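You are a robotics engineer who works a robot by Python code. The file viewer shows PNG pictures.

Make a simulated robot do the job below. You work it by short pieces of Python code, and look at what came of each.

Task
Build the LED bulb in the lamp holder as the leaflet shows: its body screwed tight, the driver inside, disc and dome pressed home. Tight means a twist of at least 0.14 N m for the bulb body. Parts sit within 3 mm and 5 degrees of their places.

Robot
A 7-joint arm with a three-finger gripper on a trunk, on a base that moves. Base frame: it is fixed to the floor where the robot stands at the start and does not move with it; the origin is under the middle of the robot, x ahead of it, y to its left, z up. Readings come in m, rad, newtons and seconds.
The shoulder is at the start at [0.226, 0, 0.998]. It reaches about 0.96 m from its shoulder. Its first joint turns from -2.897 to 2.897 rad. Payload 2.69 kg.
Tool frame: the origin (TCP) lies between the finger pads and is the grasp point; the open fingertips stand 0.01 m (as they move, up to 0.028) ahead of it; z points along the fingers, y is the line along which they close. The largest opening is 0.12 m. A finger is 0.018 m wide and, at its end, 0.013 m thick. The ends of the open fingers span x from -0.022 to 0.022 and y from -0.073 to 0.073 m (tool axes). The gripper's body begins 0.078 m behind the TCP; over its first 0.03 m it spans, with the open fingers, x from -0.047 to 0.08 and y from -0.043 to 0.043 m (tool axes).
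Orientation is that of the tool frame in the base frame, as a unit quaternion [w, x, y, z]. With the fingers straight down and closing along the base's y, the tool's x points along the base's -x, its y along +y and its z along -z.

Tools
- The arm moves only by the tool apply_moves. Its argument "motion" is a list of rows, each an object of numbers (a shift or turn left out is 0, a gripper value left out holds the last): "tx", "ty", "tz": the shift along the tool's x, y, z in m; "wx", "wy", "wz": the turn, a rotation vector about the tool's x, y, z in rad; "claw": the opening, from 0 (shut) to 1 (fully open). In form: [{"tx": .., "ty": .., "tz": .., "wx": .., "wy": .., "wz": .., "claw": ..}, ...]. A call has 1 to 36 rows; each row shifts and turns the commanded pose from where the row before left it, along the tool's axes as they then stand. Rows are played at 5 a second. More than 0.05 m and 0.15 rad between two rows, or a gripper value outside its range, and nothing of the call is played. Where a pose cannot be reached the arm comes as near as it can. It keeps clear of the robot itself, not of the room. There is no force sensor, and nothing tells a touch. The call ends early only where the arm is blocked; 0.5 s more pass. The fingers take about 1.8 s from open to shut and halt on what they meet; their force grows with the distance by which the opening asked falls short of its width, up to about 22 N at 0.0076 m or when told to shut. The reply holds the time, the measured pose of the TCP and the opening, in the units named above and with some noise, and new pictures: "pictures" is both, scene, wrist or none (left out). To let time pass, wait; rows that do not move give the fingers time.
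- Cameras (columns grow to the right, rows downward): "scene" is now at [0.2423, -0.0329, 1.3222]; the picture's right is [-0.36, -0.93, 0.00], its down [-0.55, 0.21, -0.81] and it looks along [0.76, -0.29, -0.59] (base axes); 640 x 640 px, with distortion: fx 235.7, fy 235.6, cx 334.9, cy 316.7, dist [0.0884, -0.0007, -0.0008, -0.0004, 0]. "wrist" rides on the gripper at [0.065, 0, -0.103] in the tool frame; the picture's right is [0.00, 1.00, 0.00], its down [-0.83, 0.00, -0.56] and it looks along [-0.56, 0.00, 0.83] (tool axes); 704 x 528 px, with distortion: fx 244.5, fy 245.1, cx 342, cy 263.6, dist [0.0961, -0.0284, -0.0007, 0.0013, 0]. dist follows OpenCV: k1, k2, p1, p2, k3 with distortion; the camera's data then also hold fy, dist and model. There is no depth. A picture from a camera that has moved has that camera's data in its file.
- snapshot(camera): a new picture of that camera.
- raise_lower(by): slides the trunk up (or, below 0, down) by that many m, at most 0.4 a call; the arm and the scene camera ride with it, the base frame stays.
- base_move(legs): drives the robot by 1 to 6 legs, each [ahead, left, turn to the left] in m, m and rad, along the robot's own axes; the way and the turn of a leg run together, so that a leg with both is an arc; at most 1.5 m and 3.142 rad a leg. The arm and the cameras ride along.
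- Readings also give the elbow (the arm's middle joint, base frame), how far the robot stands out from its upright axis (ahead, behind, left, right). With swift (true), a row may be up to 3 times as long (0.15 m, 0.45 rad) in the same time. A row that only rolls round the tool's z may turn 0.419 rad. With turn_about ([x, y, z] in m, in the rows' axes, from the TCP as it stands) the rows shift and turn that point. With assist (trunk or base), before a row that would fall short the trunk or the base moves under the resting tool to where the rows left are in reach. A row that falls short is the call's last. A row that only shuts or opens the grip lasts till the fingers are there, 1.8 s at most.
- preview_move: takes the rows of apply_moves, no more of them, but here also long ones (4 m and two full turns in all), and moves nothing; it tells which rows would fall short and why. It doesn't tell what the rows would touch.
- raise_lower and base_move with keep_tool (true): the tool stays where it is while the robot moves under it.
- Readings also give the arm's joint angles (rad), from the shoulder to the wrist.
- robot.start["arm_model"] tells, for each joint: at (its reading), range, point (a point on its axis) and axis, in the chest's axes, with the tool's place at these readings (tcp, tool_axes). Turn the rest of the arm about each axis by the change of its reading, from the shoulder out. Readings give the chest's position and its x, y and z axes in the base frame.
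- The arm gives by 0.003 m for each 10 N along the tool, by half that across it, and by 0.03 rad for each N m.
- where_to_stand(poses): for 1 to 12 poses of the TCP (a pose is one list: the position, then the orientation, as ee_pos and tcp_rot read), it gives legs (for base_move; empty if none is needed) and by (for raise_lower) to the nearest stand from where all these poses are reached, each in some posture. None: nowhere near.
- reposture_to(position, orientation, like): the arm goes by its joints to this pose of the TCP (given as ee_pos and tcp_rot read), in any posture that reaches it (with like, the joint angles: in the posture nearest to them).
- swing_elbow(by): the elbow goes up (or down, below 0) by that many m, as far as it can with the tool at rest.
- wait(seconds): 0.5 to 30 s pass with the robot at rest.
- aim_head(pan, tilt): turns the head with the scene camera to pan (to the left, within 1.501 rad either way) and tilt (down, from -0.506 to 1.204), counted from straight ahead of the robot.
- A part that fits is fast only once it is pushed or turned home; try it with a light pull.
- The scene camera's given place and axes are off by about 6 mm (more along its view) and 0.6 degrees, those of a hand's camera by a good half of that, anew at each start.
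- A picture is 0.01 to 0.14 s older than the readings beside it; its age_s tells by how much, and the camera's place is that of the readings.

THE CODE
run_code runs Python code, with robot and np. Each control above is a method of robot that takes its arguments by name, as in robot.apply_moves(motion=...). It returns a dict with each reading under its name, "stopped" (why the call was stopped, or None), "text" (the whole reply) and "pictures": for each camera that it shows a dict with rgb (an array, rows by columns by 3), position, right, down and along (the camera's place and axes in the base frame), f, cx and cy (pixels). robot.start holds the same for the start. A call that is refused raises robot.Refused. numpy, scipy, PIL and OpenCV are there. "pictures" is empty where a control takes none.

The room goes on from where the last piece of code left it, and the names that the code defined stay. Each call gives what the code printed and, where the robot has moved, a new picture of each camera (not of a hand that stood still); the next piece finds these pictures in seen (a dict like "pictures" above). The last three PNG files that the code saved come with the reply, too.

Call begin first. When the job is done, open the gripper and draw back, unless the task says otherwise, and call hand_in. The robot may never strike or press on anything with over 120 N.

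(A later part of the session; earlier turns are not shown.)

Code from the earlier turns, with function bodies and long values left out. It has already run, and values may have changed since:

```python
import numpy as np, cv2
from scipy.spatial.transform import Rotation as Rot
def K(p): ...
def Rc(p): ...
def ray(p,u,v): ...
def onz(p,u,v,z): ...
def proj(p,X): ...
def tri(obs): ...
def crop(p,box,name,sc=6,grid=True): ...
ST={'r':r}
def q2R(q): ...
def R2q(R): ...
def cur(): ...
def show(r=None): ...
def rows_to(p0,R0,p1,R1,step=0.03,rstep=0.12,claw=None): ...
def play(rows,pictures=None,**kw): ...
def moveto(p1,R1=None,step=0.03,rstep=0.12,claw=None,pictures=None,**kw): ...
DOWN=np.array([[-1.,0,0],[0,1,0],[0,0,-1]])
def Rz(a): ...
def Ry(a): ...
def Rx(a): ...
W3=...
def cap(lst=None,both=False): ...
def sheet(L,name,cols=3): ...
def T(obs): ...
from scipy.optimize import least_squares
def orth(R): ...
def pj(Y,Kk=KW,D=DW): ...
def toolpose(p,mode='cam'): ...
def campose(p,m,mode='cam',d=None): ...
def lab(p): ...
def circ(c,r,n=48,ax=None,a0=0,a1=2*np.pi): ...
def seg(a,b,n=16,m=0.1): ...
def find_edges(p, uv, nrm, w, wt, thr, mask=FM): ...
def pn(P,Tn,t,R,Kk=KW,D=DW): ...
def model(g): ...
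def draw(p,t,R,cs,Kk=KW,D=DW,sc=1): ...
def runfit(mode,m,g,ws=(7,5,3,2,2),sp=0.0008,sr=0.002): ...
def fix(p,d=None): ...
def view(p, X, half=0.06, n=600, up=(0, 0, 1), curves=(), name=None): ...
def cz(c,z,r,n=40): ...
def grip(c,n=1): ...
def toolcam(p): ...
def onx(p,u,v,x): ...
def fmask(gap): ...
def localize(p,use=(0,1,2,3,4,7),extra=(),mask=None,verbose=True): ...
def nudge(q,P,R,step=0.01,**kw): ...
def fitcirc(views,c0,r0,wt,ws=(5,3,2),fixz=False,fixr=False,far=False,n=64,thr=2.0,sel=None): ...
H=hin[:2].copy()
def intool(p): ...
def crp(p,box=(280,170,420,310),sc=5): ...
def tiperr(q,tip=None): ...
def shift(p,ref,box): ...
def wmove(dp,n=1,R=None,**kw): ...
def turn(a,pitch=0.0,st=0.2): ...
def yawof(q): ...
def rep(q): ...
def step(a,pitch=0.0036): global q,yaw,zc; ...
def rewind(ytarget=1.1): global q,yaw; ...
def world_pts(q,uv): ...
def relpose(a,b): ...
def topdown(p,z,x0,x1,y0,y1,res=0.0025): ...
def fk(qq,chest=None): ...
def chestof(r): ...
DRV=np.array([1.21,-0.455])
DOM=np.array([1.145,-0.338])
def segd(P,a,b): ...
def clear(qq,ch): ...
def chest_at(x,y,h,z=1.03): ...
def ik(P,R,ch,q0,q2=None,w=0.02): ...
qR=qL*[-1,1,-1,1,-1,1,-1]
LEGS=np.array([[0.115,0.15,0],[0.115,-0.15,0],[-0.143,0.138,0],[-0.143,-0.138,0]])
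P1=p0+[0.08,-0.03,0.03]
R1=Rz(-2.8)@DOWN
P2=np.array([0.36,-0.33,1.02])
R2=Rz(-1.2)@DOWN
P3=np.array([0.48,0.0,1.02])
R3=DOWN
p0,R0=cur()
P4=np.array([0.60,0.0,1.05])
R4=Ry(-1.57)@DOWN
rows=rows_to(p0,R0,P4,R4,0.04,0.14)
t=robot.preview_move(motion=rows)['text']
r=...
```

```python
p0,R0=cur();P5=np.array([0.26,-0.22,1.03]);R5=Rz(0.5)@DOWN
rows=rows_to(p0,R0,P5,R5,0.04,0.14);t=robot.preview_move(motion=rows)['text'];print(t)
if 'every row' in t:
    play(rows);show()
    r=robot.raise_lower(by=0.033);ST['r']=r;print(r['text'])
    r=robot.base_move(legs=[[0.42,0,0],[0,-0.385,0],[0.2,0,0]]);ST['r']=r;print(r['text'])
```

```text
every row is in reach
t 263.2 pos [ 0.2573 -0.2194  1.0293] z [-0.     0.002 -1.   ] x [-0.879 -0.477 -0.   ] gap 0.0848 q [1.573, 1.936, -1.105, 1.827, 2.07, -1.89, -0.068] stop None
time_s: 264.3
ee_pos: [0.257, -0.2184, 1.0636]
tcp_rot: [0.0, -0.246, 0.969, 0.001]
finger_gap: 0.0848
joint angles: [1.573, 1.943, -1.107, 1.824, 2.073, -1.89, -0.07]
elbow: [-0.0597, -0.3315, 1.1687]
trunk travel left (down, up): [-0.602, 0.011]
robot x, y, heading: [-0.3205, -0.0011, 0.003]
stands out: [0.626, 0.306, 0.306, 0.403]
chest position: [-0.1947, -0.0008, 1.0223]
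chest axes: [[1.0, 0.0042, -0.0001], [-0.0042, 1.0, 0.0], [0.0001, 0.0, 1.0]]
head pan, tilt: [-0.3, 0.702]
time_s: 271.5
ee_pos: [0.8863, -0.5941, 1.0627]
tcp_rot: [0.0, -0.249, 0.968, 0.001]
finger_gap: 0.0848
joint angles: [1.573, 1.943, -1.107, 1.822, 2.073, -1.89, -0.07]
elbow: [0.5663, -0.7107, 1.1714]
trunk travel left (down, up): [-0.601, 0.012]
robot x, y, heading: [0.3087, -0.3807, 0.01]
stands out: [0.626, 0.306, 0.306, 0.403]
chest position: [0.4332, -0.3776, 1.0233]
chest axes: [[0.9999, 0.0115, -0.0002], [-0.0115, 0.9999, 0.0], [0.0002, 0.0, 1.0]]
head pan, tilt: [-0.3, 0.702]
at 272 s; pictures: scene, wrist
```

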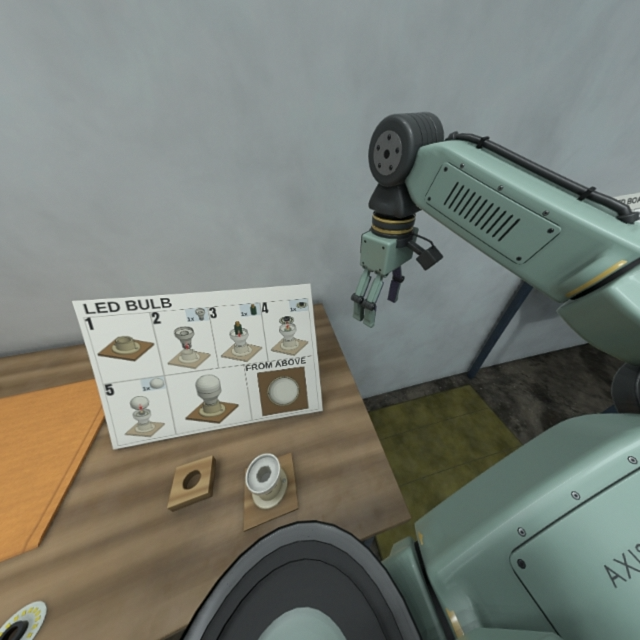

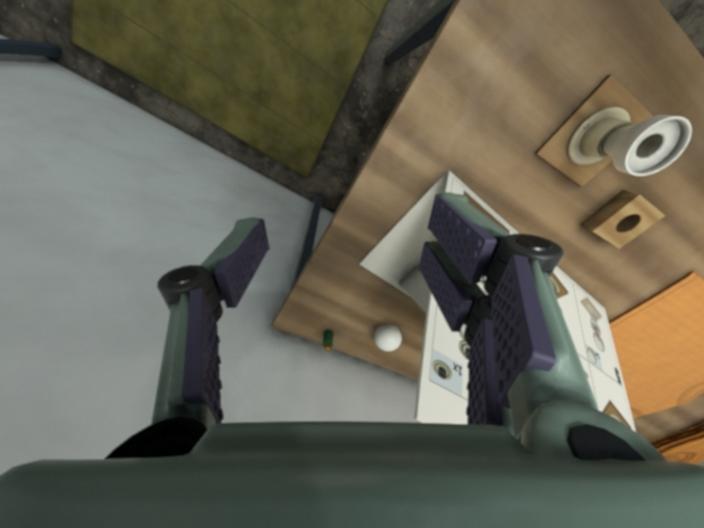

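```python
V1=fix(cap());VB=[V1]
moveto([0.84,-0.68,1.05],Rz(2.5)@DOWN);pa=fix(cap());show()
r=robot.base_move(legs=[[0.075,-0.015,0]]);ST['r']=r;print(r['robot x, y, heading'],r['stopped']);pb=fix(cap())
sheet([{'rgb':p['rgb'][::-1,::-1]} for p in (pa,pb)],'a.png',2)
```

```text
t 276.6 pos [ 0.8407 -0.6803  1.0499] z [-0.002  0.001 -1.   ] x [ 0.803 -0.596 -0.002] gap 0.0848 q [1.765, 1.908, -1.138, 1.798, 2.023, -1.89, -2.309] stop None
[0.3635, -0.3918, 0.013] stopped in leg 1: the robot was blocked (the scanner: something stands in the base's way); the commanded pose is now the measured one
at 281 s; pictures: scene, wrist, a.png
```

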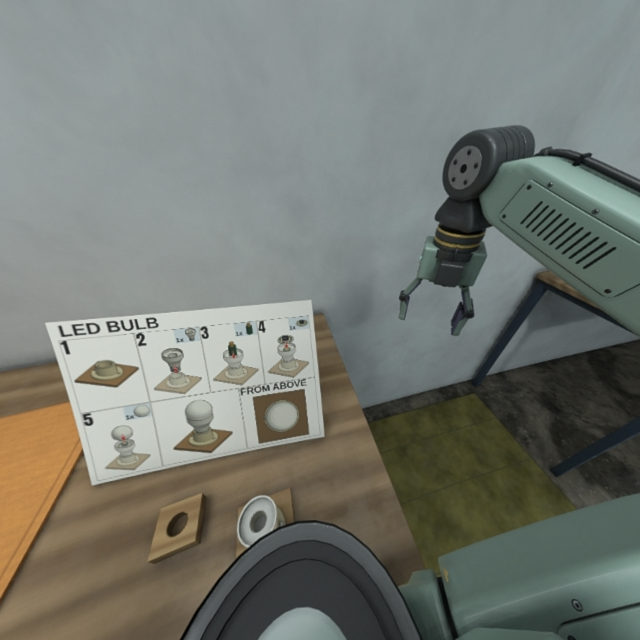

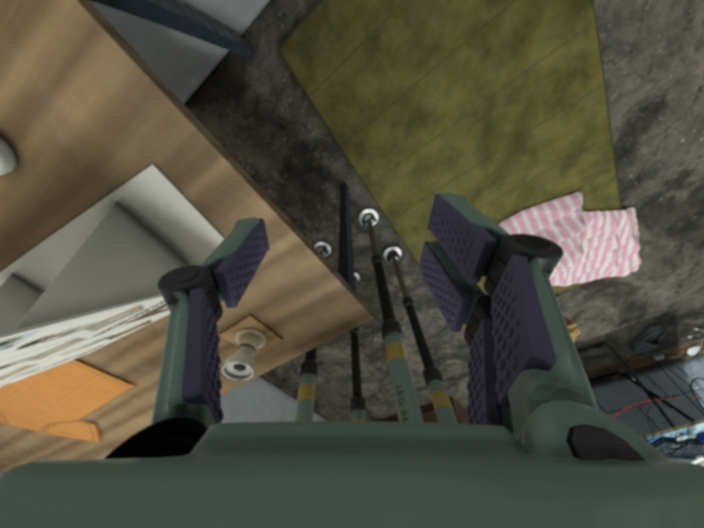

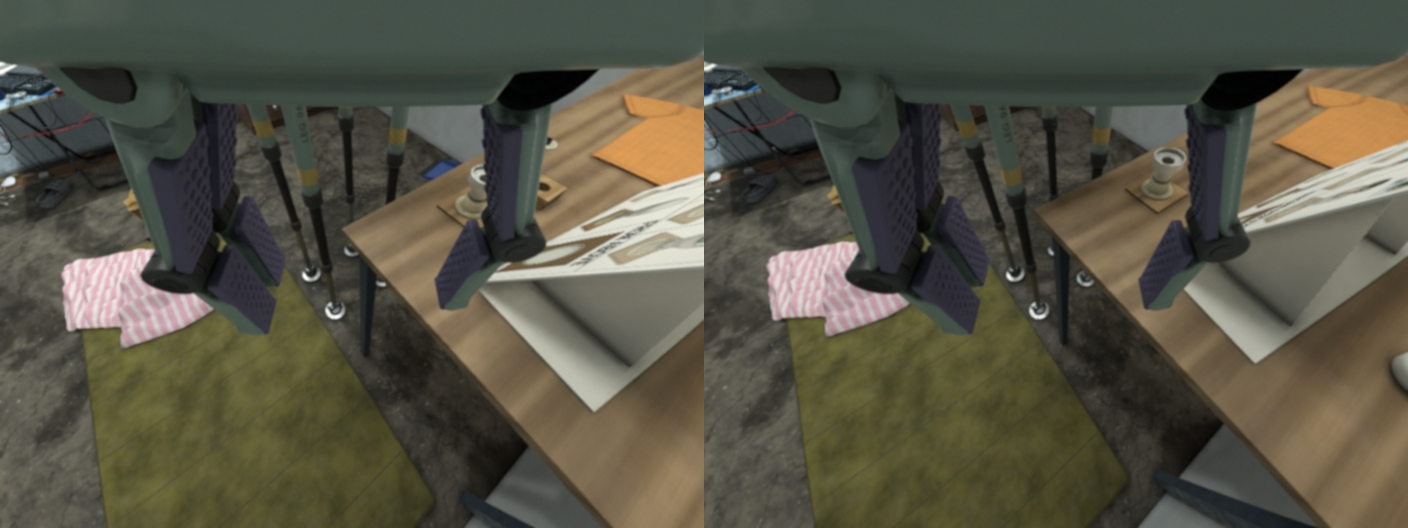

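```python
Xd,e1=tri([(V1,328,334),(fix(W3),328,335)]);Xm,e2=tri([(V1,388,338),(fix(W3),318,321)]);print(Xd,e1,Xm,e2)
for (x,y,h) in [(0.33,-0.55,0),(0.34,-0.62,0.2),(0.40,-0.74,0.3),(0.48,-0.82,0.5),(0.48,-0.82,0.9),(0.6,-0.87,0.6),(0.6,-0.87,1.0),(0.6,-0.87,1.4),(0.75,-0.87,1.2)]:
    ch=chest_at(x,y,h,1.015);sh=ch[0]+ch[1]@[0.1,0,0]
    out=[]
    for nm,P,R in(('drv',[*Xd[:2],0.845],Rz(1)@DOWN),('dom',[*Xm[:2],0.835],Rz(1)@DOWN),('hold',[*H,0.90],Rz(1)@DOWN)):
        for q2 in(1.8,2.05):
            qq,e=ik(np.array(P),R,ch,qR+[0.5,0,0,0,0,0,0],q2);c=clear(qq,ch);out.append((nm,q2,float(round(e,2)),float(min(c.values())),float(qq[3].round(2))))
    print((x,y,h),round(np.hypot(x-0.66,y+0.53),3),sh.round(2),out)
```

```text
[ 1.21137511 -0.44470995  0.80052575] [array([ 0.5, -1.1]), array([0.5, 0.7])] [ 1.14757819 -0.33671274  0.81522432] [array([ 0.2, -0.4]), array([0.2, 0.3])]
(0.33, -0.55, 0) 0.331 [ 0.56 -0.55  1.01] [('drv', 1.8, 0.0, 0.062, 0.99), ('drv', 2.05, 0.0, 0.054, 0.99), ('dom', 1.8, 0.0, 0.002, 1.22), ('dom', 2.05, 0.0, 0.022, 1.22), ('hold', 1.8, 0.0, 0.093, 2.47), ('hold', 2.05, 0.0, 0.093, 2.47)]
(0.34, -0.62, 0.2) 0.332 [ 0.56 -0.58  1.01] [('drv', 1.8, 0.0, 0.07, 1.0), ('drv', 2.05, 0.0, 0.061, 1.0), ('dom', 1.8, 0.0, 0.008, 1.19), ('dom', 2.05, 0.0, 0.024, 1.19), ('hold', 1.8, 0.0, 0.085, 2.42), ('hold', 2.05, 0.0, 0.093, 2.42)]
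(0.4, -0.74, 0.3) 0.334 [ 0.62 -0.67  1.01] [('drv', 1.8, 0.0, 0.115, 1.16), ('drv', 2.05, 0.0, 0.105, 1.16), ('dom', 1.8, 0.0, 0.045, 1.21), ('dom', 2.05, 0.0, 0.044, 1.21), ('hold', 1.8, 0.0, 0.041, 2.23), ('hold', 2.05, 0.0, 0.093, 2.23)]
(0.48, -0.82, 0.5) 0.341 [ 0.68 -0.71  1.01] [('drv', 1.8, 0.0, 0.146, 1.38), ('drv', 2.05, 0.0, 0.138, 1.38), ('dom', 1.8, 0.0, 0.08, 1.37), ('dom', 2.05, 0.0, 0.074, 1.37), ('hold', 1.8, 0.0, 0.006, 2.15), ('hold', 2.05, 0.0, 0.074, 2.15)]
(0.48, -0.82, 0.9) 0.341 [ 0.62 -0.64  1.01] [('drv', 1.8, 0.0, 0.115, 1.24), ('drv', 2.05, 0.0, 0.106, 1.24), ('dom', 1.8, 0.0, 0.048, 1.32), ('dom', 2.05, 0.0, 0.048, 1.32), ('hold', 1.8, 0.0, 0.034, 2.32), ('hold', 2.05, 0.0, 0.093, 2.32)]
(0.6, -0.87, 0.6) 0.345 [ 0.79 -0.74  1.01] [('drv', 1.8, 0.0, 0.168, 1.72), ('drv', 2.05, 0.0, 0.168, 1.72), ('dom', 1.8, 0.0, 0.093, 1.63), ('dom', 2.05, 0.0, 0.093, 1.63), ('hold', 1.8, 0.0, -0.014, 2.05), ('hold', 2.05, 0.0, 0.053, 2.05)]
(0.6, -0.87, 1.0) 0.345 [ 0.72 -0.68  1.01] [('drv', 1.8, 0.0, 0.158, 1.62), ('drv', 2.05, 0.0, 0.152, 1.62), ('dom', 1.8, 0.0, 0.093, 1.61), ('dom', 2.05, 0.0, 0.093, 1.61), ('hold', 1.8, 0.0, -0.012, 2.26), ('hold', 2.05, 0.0, 0.059, 2.26)]
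(0.6, -0.87, 1.4) 0.345 [ 0.64 -0.65  1.01] [('drv', 1.8, 0.0, 0.125, 1.32), ('drv', 2.05, 0.0, 0.116, 1.32), ('dom', 1.8, 0.0, 0.059, 1.39), ('dom', 2.05, 0.0, 0.057, 1.39), ('hold', 1.8, 0.0, 0.021, 2.32), ('hold', 2.05, 0.0, 0.087, 2.32)]
(0.75, -0.87, 1.2) 0.352 [ 0.83 -0.66  1.01] [('drv', 1.8, 0.0, 0.16, 2.03), ('drv', 2.05, 0.0, 0.16, 2.03), ('dom', 1.8, 0.0, 0.093, 1.98), ('dom', 2.05, 0.0, 0.093, 1.98), ('hold', 1.8, 0.0, -0.036, 2.27), ('hold', 2.05, 0.0, 0.012, 2.27)]
at 281 s; pictures: none, as the robot has not moved
```

```python
def basepose(): return np.array(ST['r']['robot x, y, heading'])
def drive(pts,h=None):
    b=basepose();legs=[];p=b[:2].copy()
    for P in pts:
        d=Rz(-b[2])[:2,:2]@(np.array(P)-p);legs.append([float(d[0]),float(d[1]),0.0]);p=np.array(P)
    if h is not None: legs.append([0.0,0.0,float(h-b[2])])
    r=robot.base_move(legs=legs);ST['r']=r;print('base',r['robot x, y, heading'],r['stopped']);return r
DRV=Xd[:2].copy();DOM=Xm[:2].copy()
moveto([0.86,-0.66,1.03],Rz(2.3)@DOWN);show()
r=drive([(0.31,-0.44),(0.31,-0.60)]);pa=fix(cap())
```

```text
t 281.7 pos [ 0.8617 -0.6586  1.0304] z [ 0.    -0.004 -1.   ] x [ 0.664 -0.748  0.003] gap 0.0848 q [1.878, 1.906, -1.11, 1.986, 2.075, -1.826, -2.035] stop None
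base [0.3112, -0.6019, 0.015] None
at 285 s; pictures: scene, wrist
```

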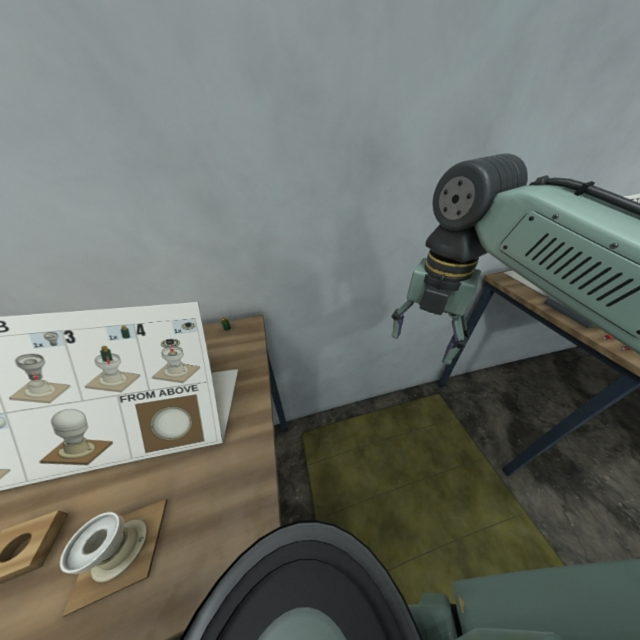

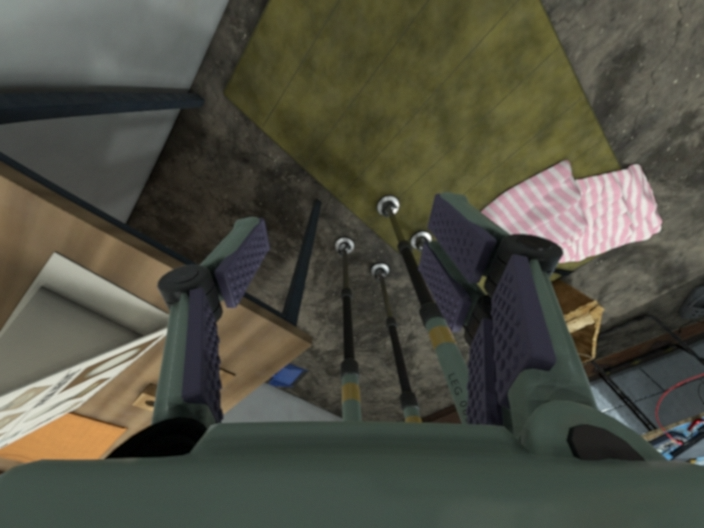

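```python
r=drive([(0.42,-0.80),(0.53,-0.87)],0.55);pa=fix(cap(both=True));show();print(ST['r']['text'])
```

```text
base [0.5299, -0.8703, 0.546] None
t 289.7 pos [ 1.094  -0.8412  1.0294] z [-0.001  0.004 -1.   ] x [ 0.955 -0.297 -0.003] gap 0.0848 q [1.88, 1.902, -1.11, 1.986, 2.077, -1.826, -2.039] stop None
time_s: 289.7
ee_pos: [1.094, -0.8412, 1.0294]
tcp_rot: [-0.002, 0.989, -0.15, -0.001]
finger_gap: 0.0848
joint angles: [1.88, 1.902, -1.11, 1.986, 2.077, -1.826, -2.039]
elbow: [0.832, -1.068, 1.159]
joints allow a turn about the tool's z of: [0.175, -1.047]
trunk travel left (down, up): [-0.602, 0.011]
robot x, y, heading: [0.5299, -0.8702, 0.546]
stands out: [0.562, 0.306, 0.306, 0.4]
chest position: [0.637, -0.8011, 1.024]
chest axes: [[0.8525, 0.5227, 0.0], [-0.5227, 0.8525, 0.0], [0.0, 0.0, 1.0]]
head pan, tilt: [-0.3, 0.702]
at 290 s; pictures: scene, wrist
```

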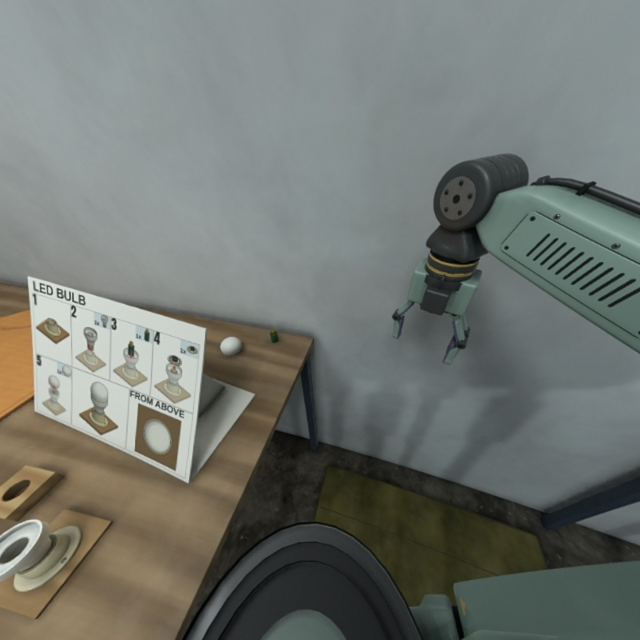

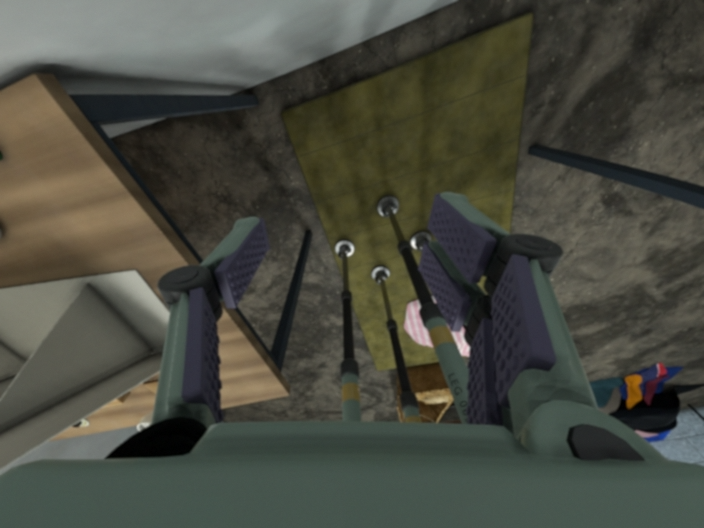

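```python
sc=pa['scene']
print('wall/floor',[onz(pa,*uv,0).round(3) for uv in [(262,85),(350,46),(440,8),(150,127)]])
print('wall/floor scene',[onz(sc,*uv,0).round(3) for uv in [(290,435),(350,451),(450,481),(540,512)]])
print('table back',[onz(sc,*uv,0.8).round(3) for uv in [(312,337),(220,320)]],onz(pa,50,73,0.8).round(3),onz(V1,274,326,0.8).round(3))
ch=chestof(ST['r']);pts,Rt=fk(ST['r']['joint angles'],ch)
tp=pa['tp'];tR=pa['tR']
cv=[[tp-tR[:,2]*k*0.02 for k in range(16)]]+[circ(tp-tR[:,2]*z,0.06,24)[0] for z in(0.1,0.235)]
view(sc,tp-tR[:,2]*0.14,0.18,1000,curves=cv,name='a.png')
crop(pa,(100,0,500,160),'b.png',3)
```

```text
wall/floor [array([ 1.258, -0.584,  0.   ]), array([ 1.264, -0.916,  0.   ]), array([ 1.26 , -1.208,  0.   ]), array([ 1.258, -0.107,  0.   ])]
wall/floor scene [array([ 1.259, -0.38 ,  0.   ]), array([ 1.262, -0.713,  0.   ]), array([ 1.265, -1.189,  0.   ]), array([ 1.261, -1.529,  0.   ])]
table back [array([ 1.255, -0.558,  0.8  ]), array([ 1.257, -0.225,  0.8  ])] [ 1.248 -0.577  0.8  ] [ 1.247 -0.554  0.8  ]
at 290 s; pictures: a.png, b.png
```

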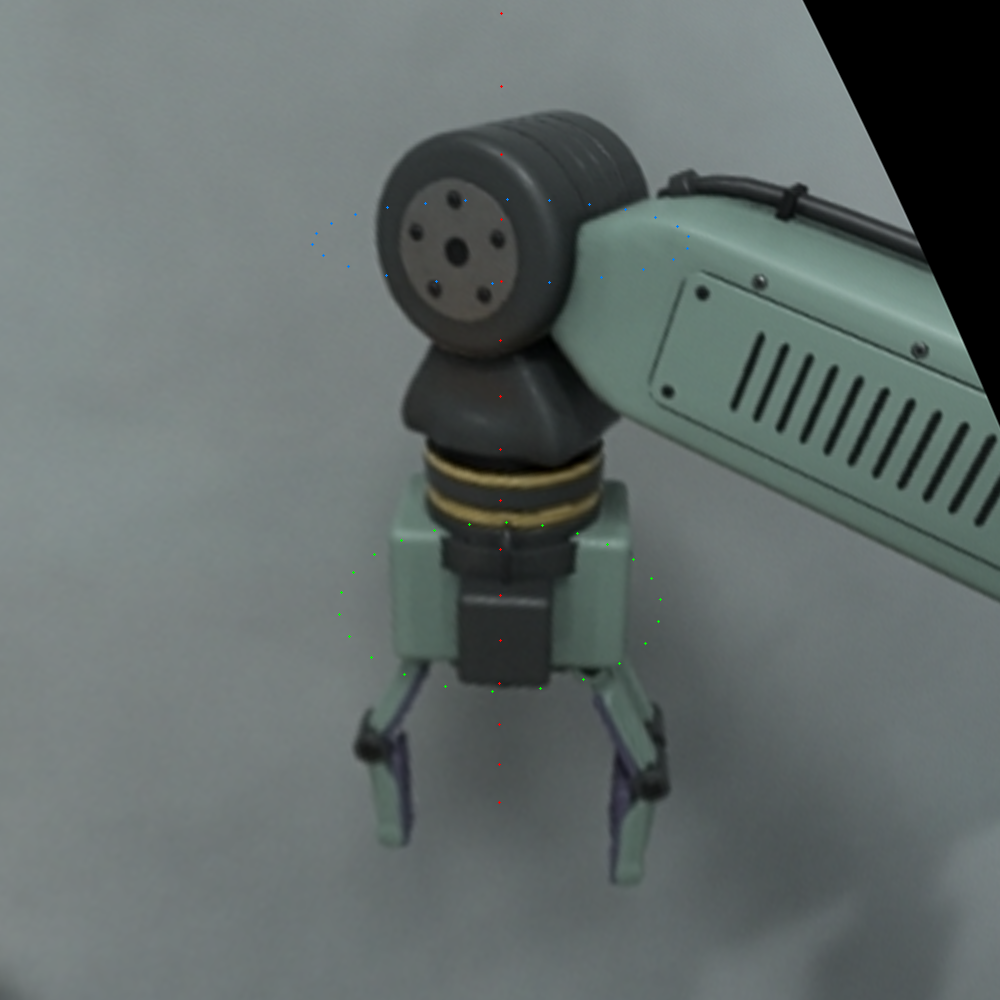

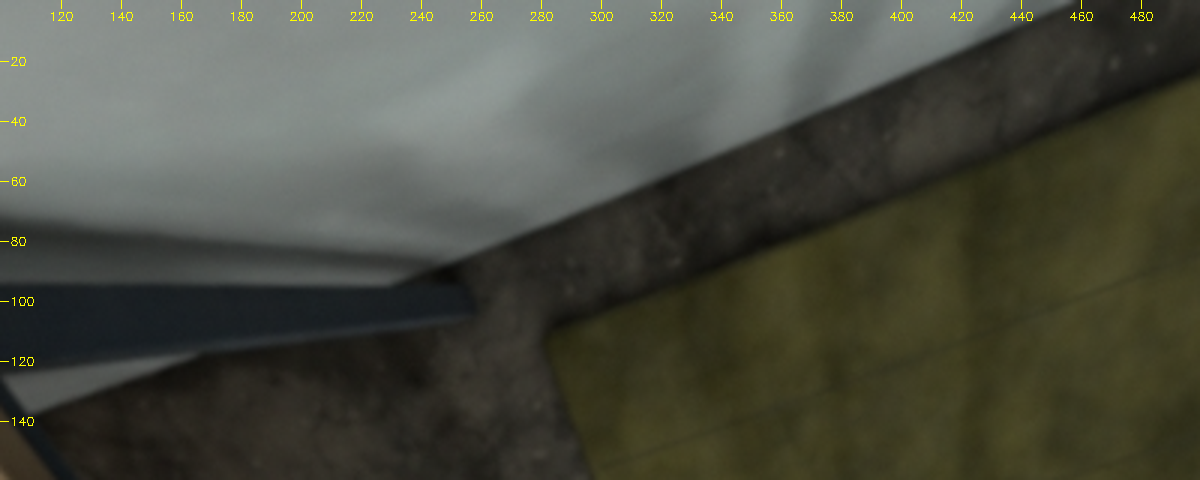

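```python
def safety(r=None):
    r=r or ST['r'];ch=chestof(r);c=clear(r['joint angles'],ch);p,R=fk(r['joint angles'],ch)
    box=np.array([[x,y,z] for x in(-0.047,0.047) for y in(-0.045,0.045) for z in(-0.078,-0.15)]+[[0.1,y,-0.1] for y in(-0.02,0.02)])@R.T+p[7]
    wall=1.26-max(box[:,0].max(),p[5][0]+0.052,p[3][0]+0.075,p[4][0]+0.055)
    k=min(c,key=c.get);print('  leaflet',k,c[k],'wall',round(wall,3),'elbow',p[3].round(2));return c[k],wall
def go(P,R,step=0.03,rstep=0.12):
    p0,R0=cur();rows=rows_to(p0,R0,np.array(P,float),R,step,rstep)
    t=robot.preview_move(motion=rows[:36])['text']
    if 'every row' not in t: raise Exception(t)
    play(rows);show();return safety()
r=robot.aim_head(pan=0.0,tilt=0.7);ST['r']=r
VB=[]
go([1.10,-0.70,0.98],Rz(1.2)@DOWN)
go([1.14,-0.56,0.92],Rz(1.2)@DOWN);VB.append(fix(cap(both=True)))
go([1.17,-0.52,0.90],Ry(-0.25)@Rz(0.6)@DOWN);VB.append(fix(cap(both=True)))
sheet(VB,'a.png',2)
```

```text
t 294.1 pos [ 1.1007 -0.6993  0.9803] z [-0.002 -0.004 -1.   ] x [-0.364 -0.931  0.004] gap 0.0848 q [1.562, 1.95, -1.243, 2.073, 2.061, -1.66, -0.054] stop None
  leaflet wrist 0.195 wall 0.1 elbow [ 0.93 -1.01  1.17]
t 295.9 pos [ 1.1395 -0.5591  0.9217] z [ 0.004  0.001 -1.   ] x [-0.361 -0.932 -0.002] gap 0.0848 q [1.119, 1.878, -1.442, 1.897, 1.901, -1.59, 0.148] stop None
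  leaflet wrist 0.121 wall 0.061 elbow [ 1.03 -0.9   1.14]
t 298.0 pos [ 1.172  -0.5205  0.9004] z [ 0.245 -0.001 -0.969] x [-0.8   -0.564 -0.202] gap 0.0848 q [1.03, 1.888, -1.515, 1.944, 1.639, -1.484, 0.883] stop None
  leaflet wrist 0.09 wall 0.046 elbow [ 1.04 -0.88  1.14]
at 298 s; pictures: scene, wrist, a.png
```

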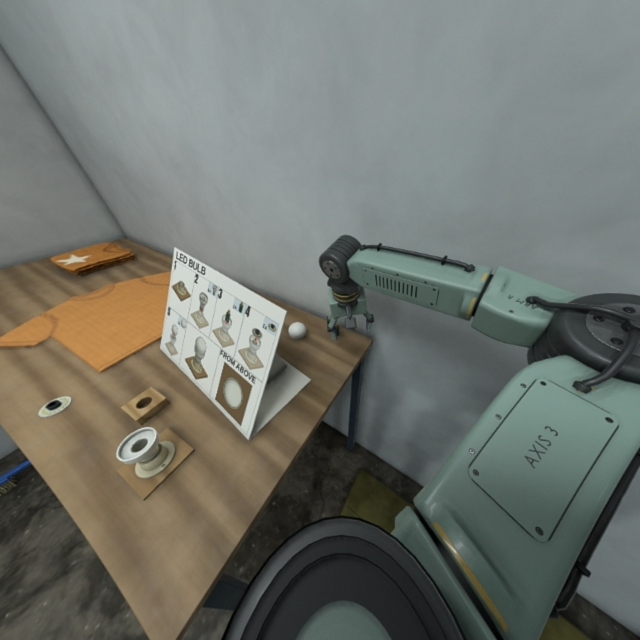

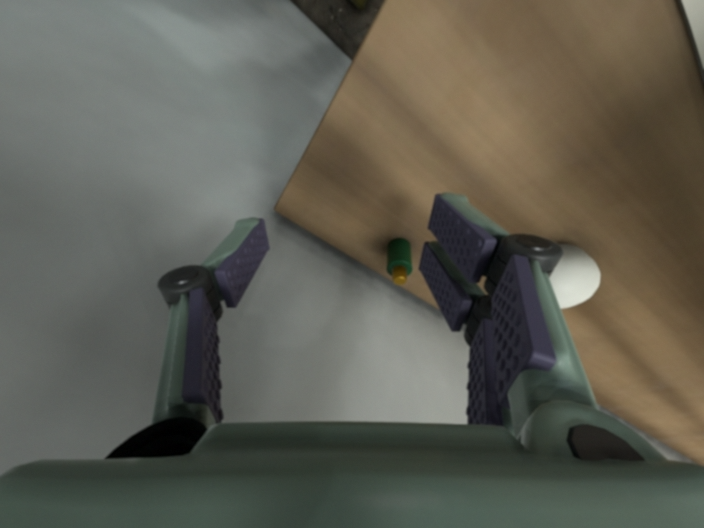

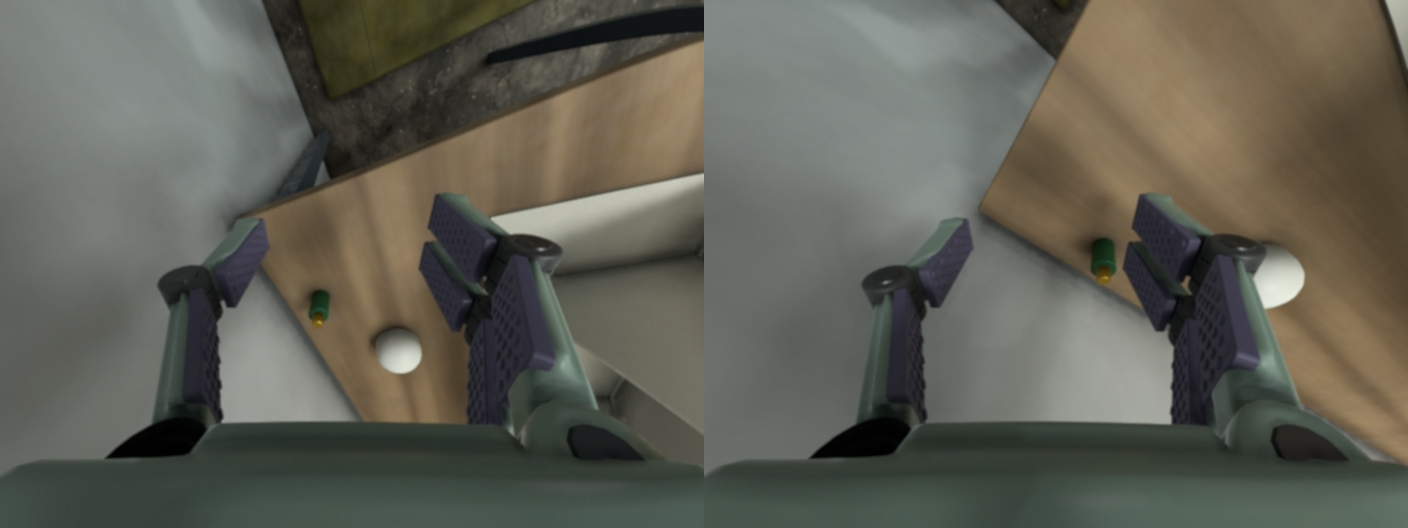

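```python
RD=Ry(-0.2)@DOWN
grip(0.5)
go([1.18,-0.445,0.915],RD);VB.append(fix(cap(both=True)))
go([1.20,-0.445,0.895],RD);VB.append(fix(cap(both=True)))
sheet([view(p,[*DRV,0.822],0.04,600,curves=[cz(DRV,0.8,0.01,20),cz(DRV,0.83,0.01,20),[[*DRV,0.84]]]) for p in VB],'a.png',2)
```

```text
t 301.0 pos [ 1.1779 -0.4451  0.9133] z [ 0.201  0.006 -0.98 ] x [-0.98   0.001 -0.201] gap 0.0606 q [0.806, 1.866, -1.518, 1.726, 1.67, -1.552, 1.482] stop None
  leaflet cam 0.076 wall 0.052 elbow [ 1.06 -0.8   1.13]
t 301.9 pos [ 1.1998 -0.4455  0.8953] z [ 0.195 -0.004 -0.981] x [-0.981  0.002 -0.195] gap 0.0606 q [0.789, 1.831, -1.553, 1.66, 1.637, -1.539, 1.428] stop None
  leaflet cam 0.106 wall 0.028 elbow [ 1.07 -0.8   1.12]
at 302 s; pictures: scene, wrist, a.png
```

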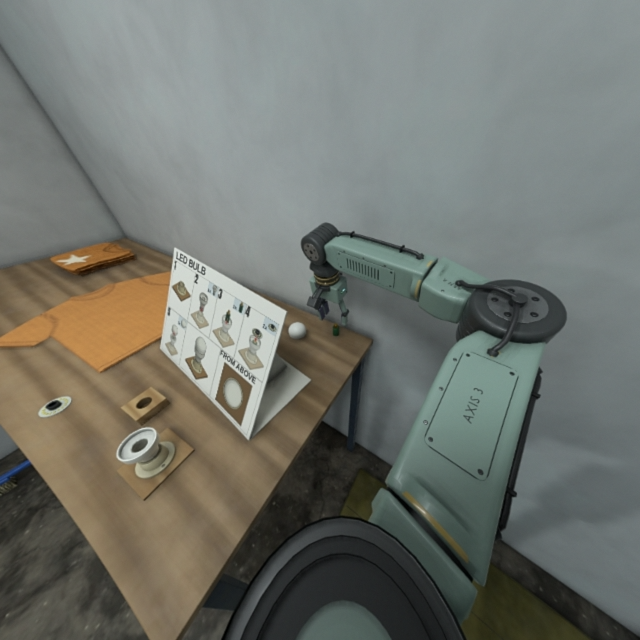

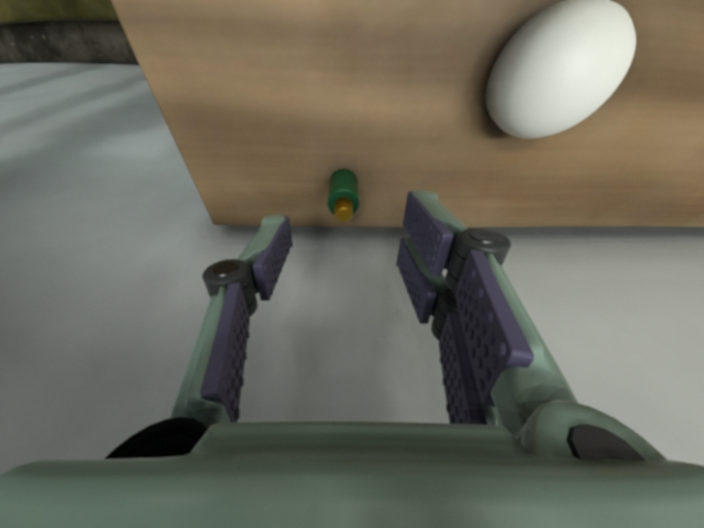

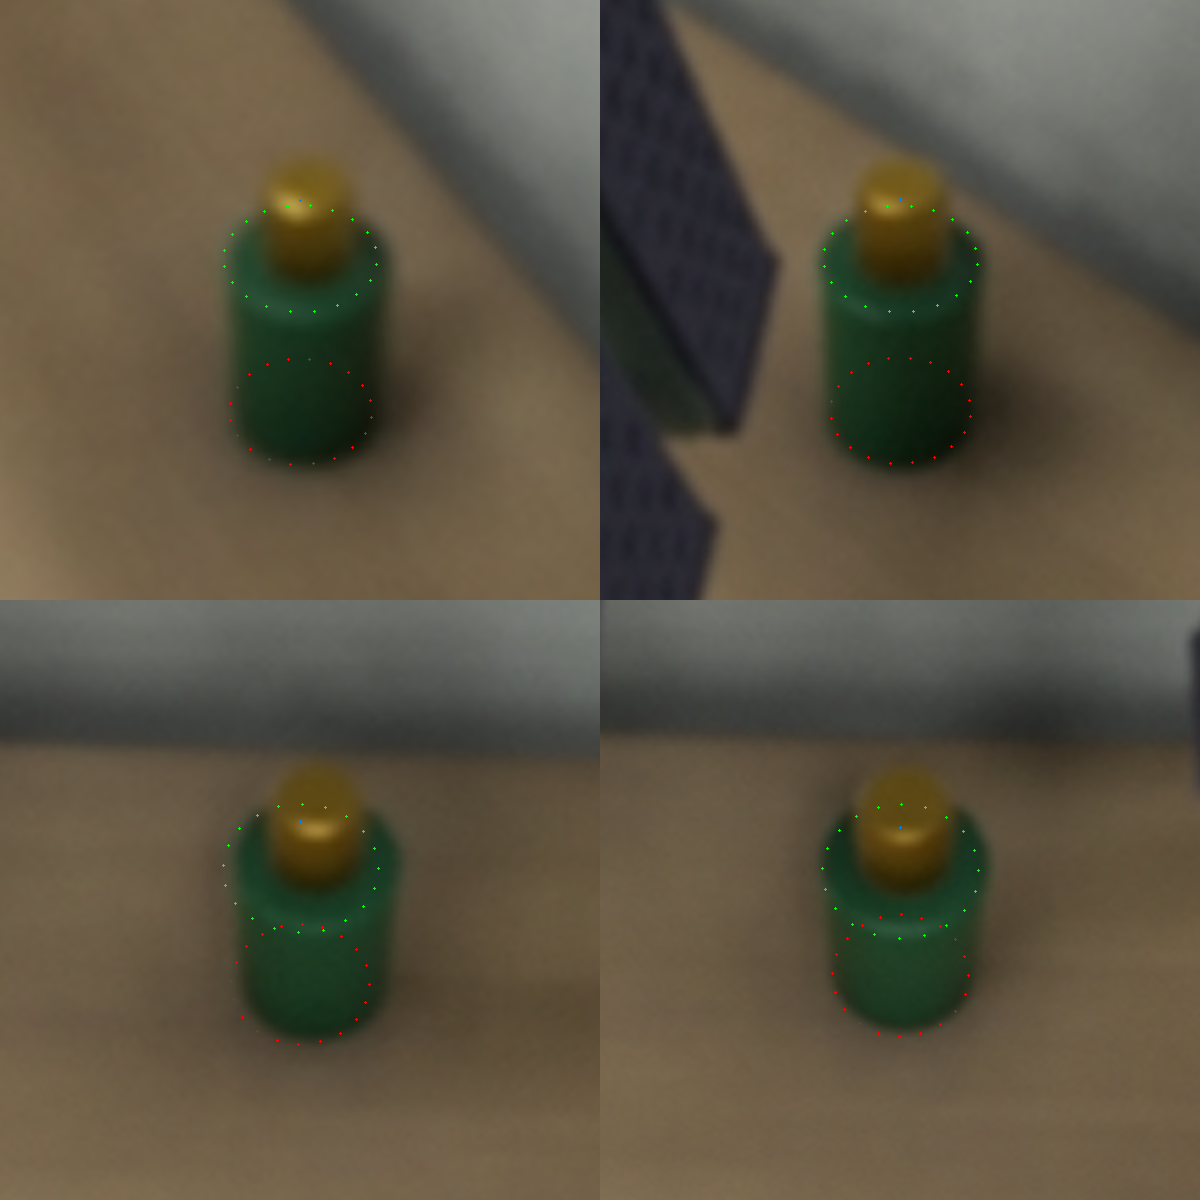

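```python
def fit_driver(views,x0,fixshape=False,ws=(4,2.5,2),tilt=False,mask=True,axis0=None):
    # silhouette of the green cylinder: bottom near arc, top far arc (outer parts), both sides.  x = cx,cy,z0,r,h,tx,ty
    x=np.array(x0,float);A0=np.eye(3) if axis0 is None else axis0
    def pts(x,q):
        Aq=A0@Rot.from_rotvec([x[5],x[6],0]).as_matrix();a=Aq[:,2];top=x[:3]+A0[:,2]*x[4];bot=top-a*x[4]
        v=(top+bot)/2-q['position'];v-=a*(v@a);D=np.linalg.norm(v);v/=D;w=np.cross(a,v);P=[];Tn=[]
        th=np.arccos(-x[3]/D)
        for t in np.linspace(th+0.15,2*np.pi-th-0.15,16): P.append(bot+x[3]*(np.cos(t)*v+np.sin(t)*w));Tn.append(-np.sin(t)*v+np.cos(t)*w)
        for sg in(1,-1):
            for t in np.linspace(0.8,th-0.1,5)*sg: P.append(top+x[3]*(np.cos(t)*v+np.sin(t)*w));Tn.append(-np.sin(t)*v+np.cos(t)*w)
            for u in np.linspace(0.08,0.92,10): P.append(bot+a*x[4]*u+x[3]*(np.cos(th)*v+sg*np.sin(th)*w));Tn.append(-a*sg)
        return np.array(P),np.array(Tn)
    for w_ in ws:
        O=[]
        for q in views:
            P,Tn=pts(x,q);uv,n,good=pn(P,Tn,q['position'],Rc(q))
            e,ok=find_edges(q,uv,n,w_,(0.35,1,0),1.5,fmask(q['gap']) if mask else None);O.append((e[ok],n[ok],ok))
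        def f(x):
            rr=np.concatenate([((pj((pts(x,q)[0][ok]-q['position'])@Rc(q))-e)*n).sum(1)/0.4 for q,(e,n,ok) in zip(views,O)])
            s_=1e-6 if fixshape else 0.003
            return np.r_[np.sign(rr)*np.sqrt(np.log1p(rr**2)),(x[2]-x0[2])/0.0005,(x[3]-x0[3])/s_,(x[4]-x0[4])/s_,x[5:7]/(0.1 if tilt else 1e-6)]
        so=least_squares(f,x,x_scale=0.001);x=so.x
    print(' driver',x.round(4),'n',len(so.fun)-5,'rms',np.sqrt(np.mean(so.fun**2)).round(2));return x
xd=fit_driver(VB,[1.2122,-0.4455,0.8,0.0105,0.03,0,0])
for p in VB: fit_driver([p],xd,True)
grip(0.38)
zt_=RD[:,2]
Pg=np.r_[xd[:2],0.8+xd[4]-0.0045]-0.0235*zt_;print(Pg)
go(Pg+[-0.002,0,0.03],RD,0.015);q=fix(cap());x1=fit_driver([q],xd,True)
Pg=np.r_[x1[:2],x1[2]+xd[4]-0.0045]-0.0235*zt_
nudge(q,Pg,RD,0.008);q=fix(cap(both=True));show();safety();x1=fit_driver([q],xd,True)
print('grip centre in tool',(q['tR'].T@(np.r_[x1[:2],x1[2]+xd[4]-0.0045]-q['tp'])).round(4))
```

```text
driver [ 1.212  -0.4454  0.8002  0.0103  0.0308 -0.     -0.    ] n 175 rms 1.09
 driver [ 1.2121 -0.4455  0.8001  0.0103  0.0308  0.     -0.    ] n 46 rms 0.5
 driver [ 1.2107 -0.4455  0.8001  0.0103  0.0308 -0.     -0.    ] n 43 rms 0.4
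 driver [ 1.2118 -0.4467  0.8008  0.0103  0.0308 -0.      0.    ] n 46 rms 0.61
 driver [ 1.2123 -0.4452  0.8009  0.0103  0.0308  0.      0.    ] n 46 rms 0.66
[ 1.20736937 -0.44535231  0.84931206]
t 304.0 pos [ 1.2051 -0.445   0.8789] z [ 0.195 -0.002 -0.981] x [-0.981  0.002 -0.195] gap 0.0454 q [0.784, 1.805, -1.573, 1.653, 1.607, -1.522, 1.424] stop None
  leaflet cam 0.118 wall 0.023 elbow [ 1.07 -0.79  1.11]
 driver [ 1.2107 -0.4467  0.801   0.0103  0.0308  0.      0.    ] n 46 rms 0.63
t 305.7 pos [ 1.2058 -0.446   0.8498] z [ 0.197 -0.002 -0.98 ] x [-0.98   0.002 -0.197] gap 0.0454 q [0.787, 1.763, -1.604, 1.672, 1.56, -1.492, 1.44] stop None
  leaflet wrist 0.117 wall 0.023 elbow [ 1.07 -0.8   1.09]
 driver [ 1.2113 -0.4468  0.8008  0.0103  0.0308  0.      0.    ] n 46 rms 0.61
grip centre in tool [-0.0004 -0.0001  0.0236]
at 306 s; pictures: scene, wrist
```

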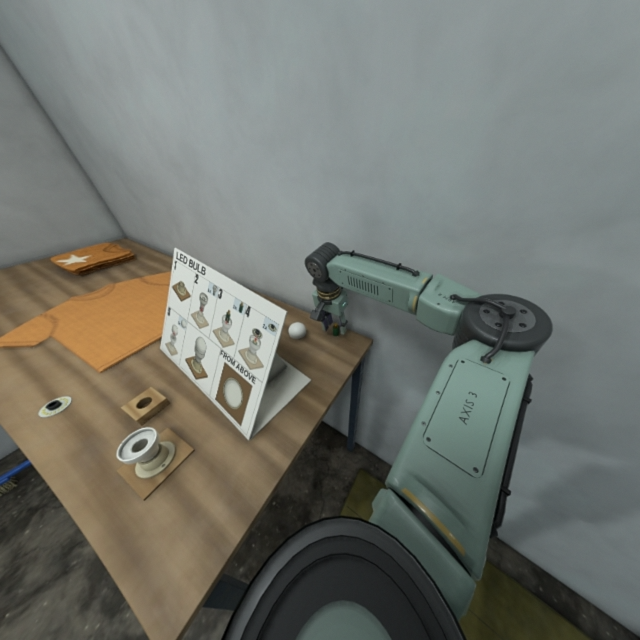

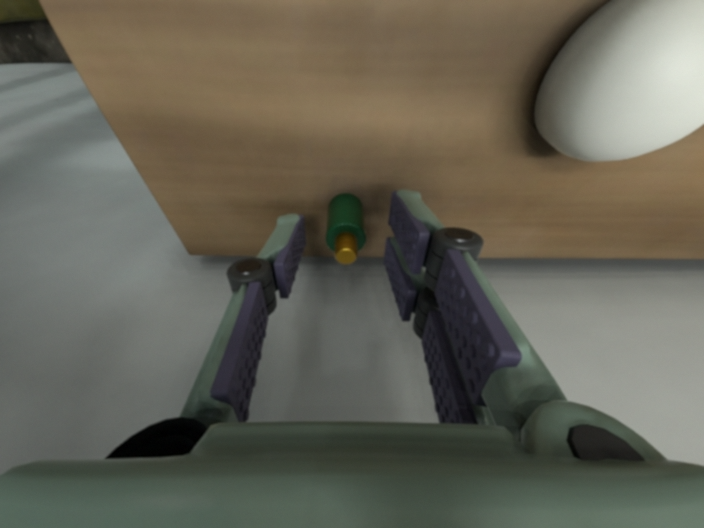

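```python
qd0=q;xd0=x1.copy()
print(grip(0.22));print(grip(0.11,2));qd1=fix(cap())
wmove([-0.003,0,0.02],4);qd2=fix(cap(both=True));show();safety()
cen=qd0['tR'].T@(xd0[:3]+[0,0,0.02]-qd0['tp'])
def drv_curves(x,A=np.eye(3)):
    return [circ(x[:3],x[3],24,A)[0],circ(x[:3]+A[:,2]*x[4],x[3],24,A)[0],circ(x[:3]+A[:,2]*(x[4]+0.0125),0.0057,16,A)[0]]
cv=[(c-qd0['tp'])@qd0['tR'] for c in drv_curves(xd0)]
sheet([view(intool(p),cen,0.035,600,up=(0,0,-1),curves=cv) for p in (qd0,qd1,qd2)],'a.png',3)
```

```text
0.0264
0.0214
t 309.6 pos [ 1.2042 -0.446   0.87  ] z [ 0.197 -0.002 -0.98 ] x [-0.98   0.002 -0.197] gap 0.0214 q [0.791, 1.791, -1.585, 1.672, 1.592, -1.51, 1.436] stop None
  leaflet wrist 0.117 wall 0.025 elbow [ 1.07 -0.8   1.11]
at 310 s; pictures: scene, wrist, a.png
```

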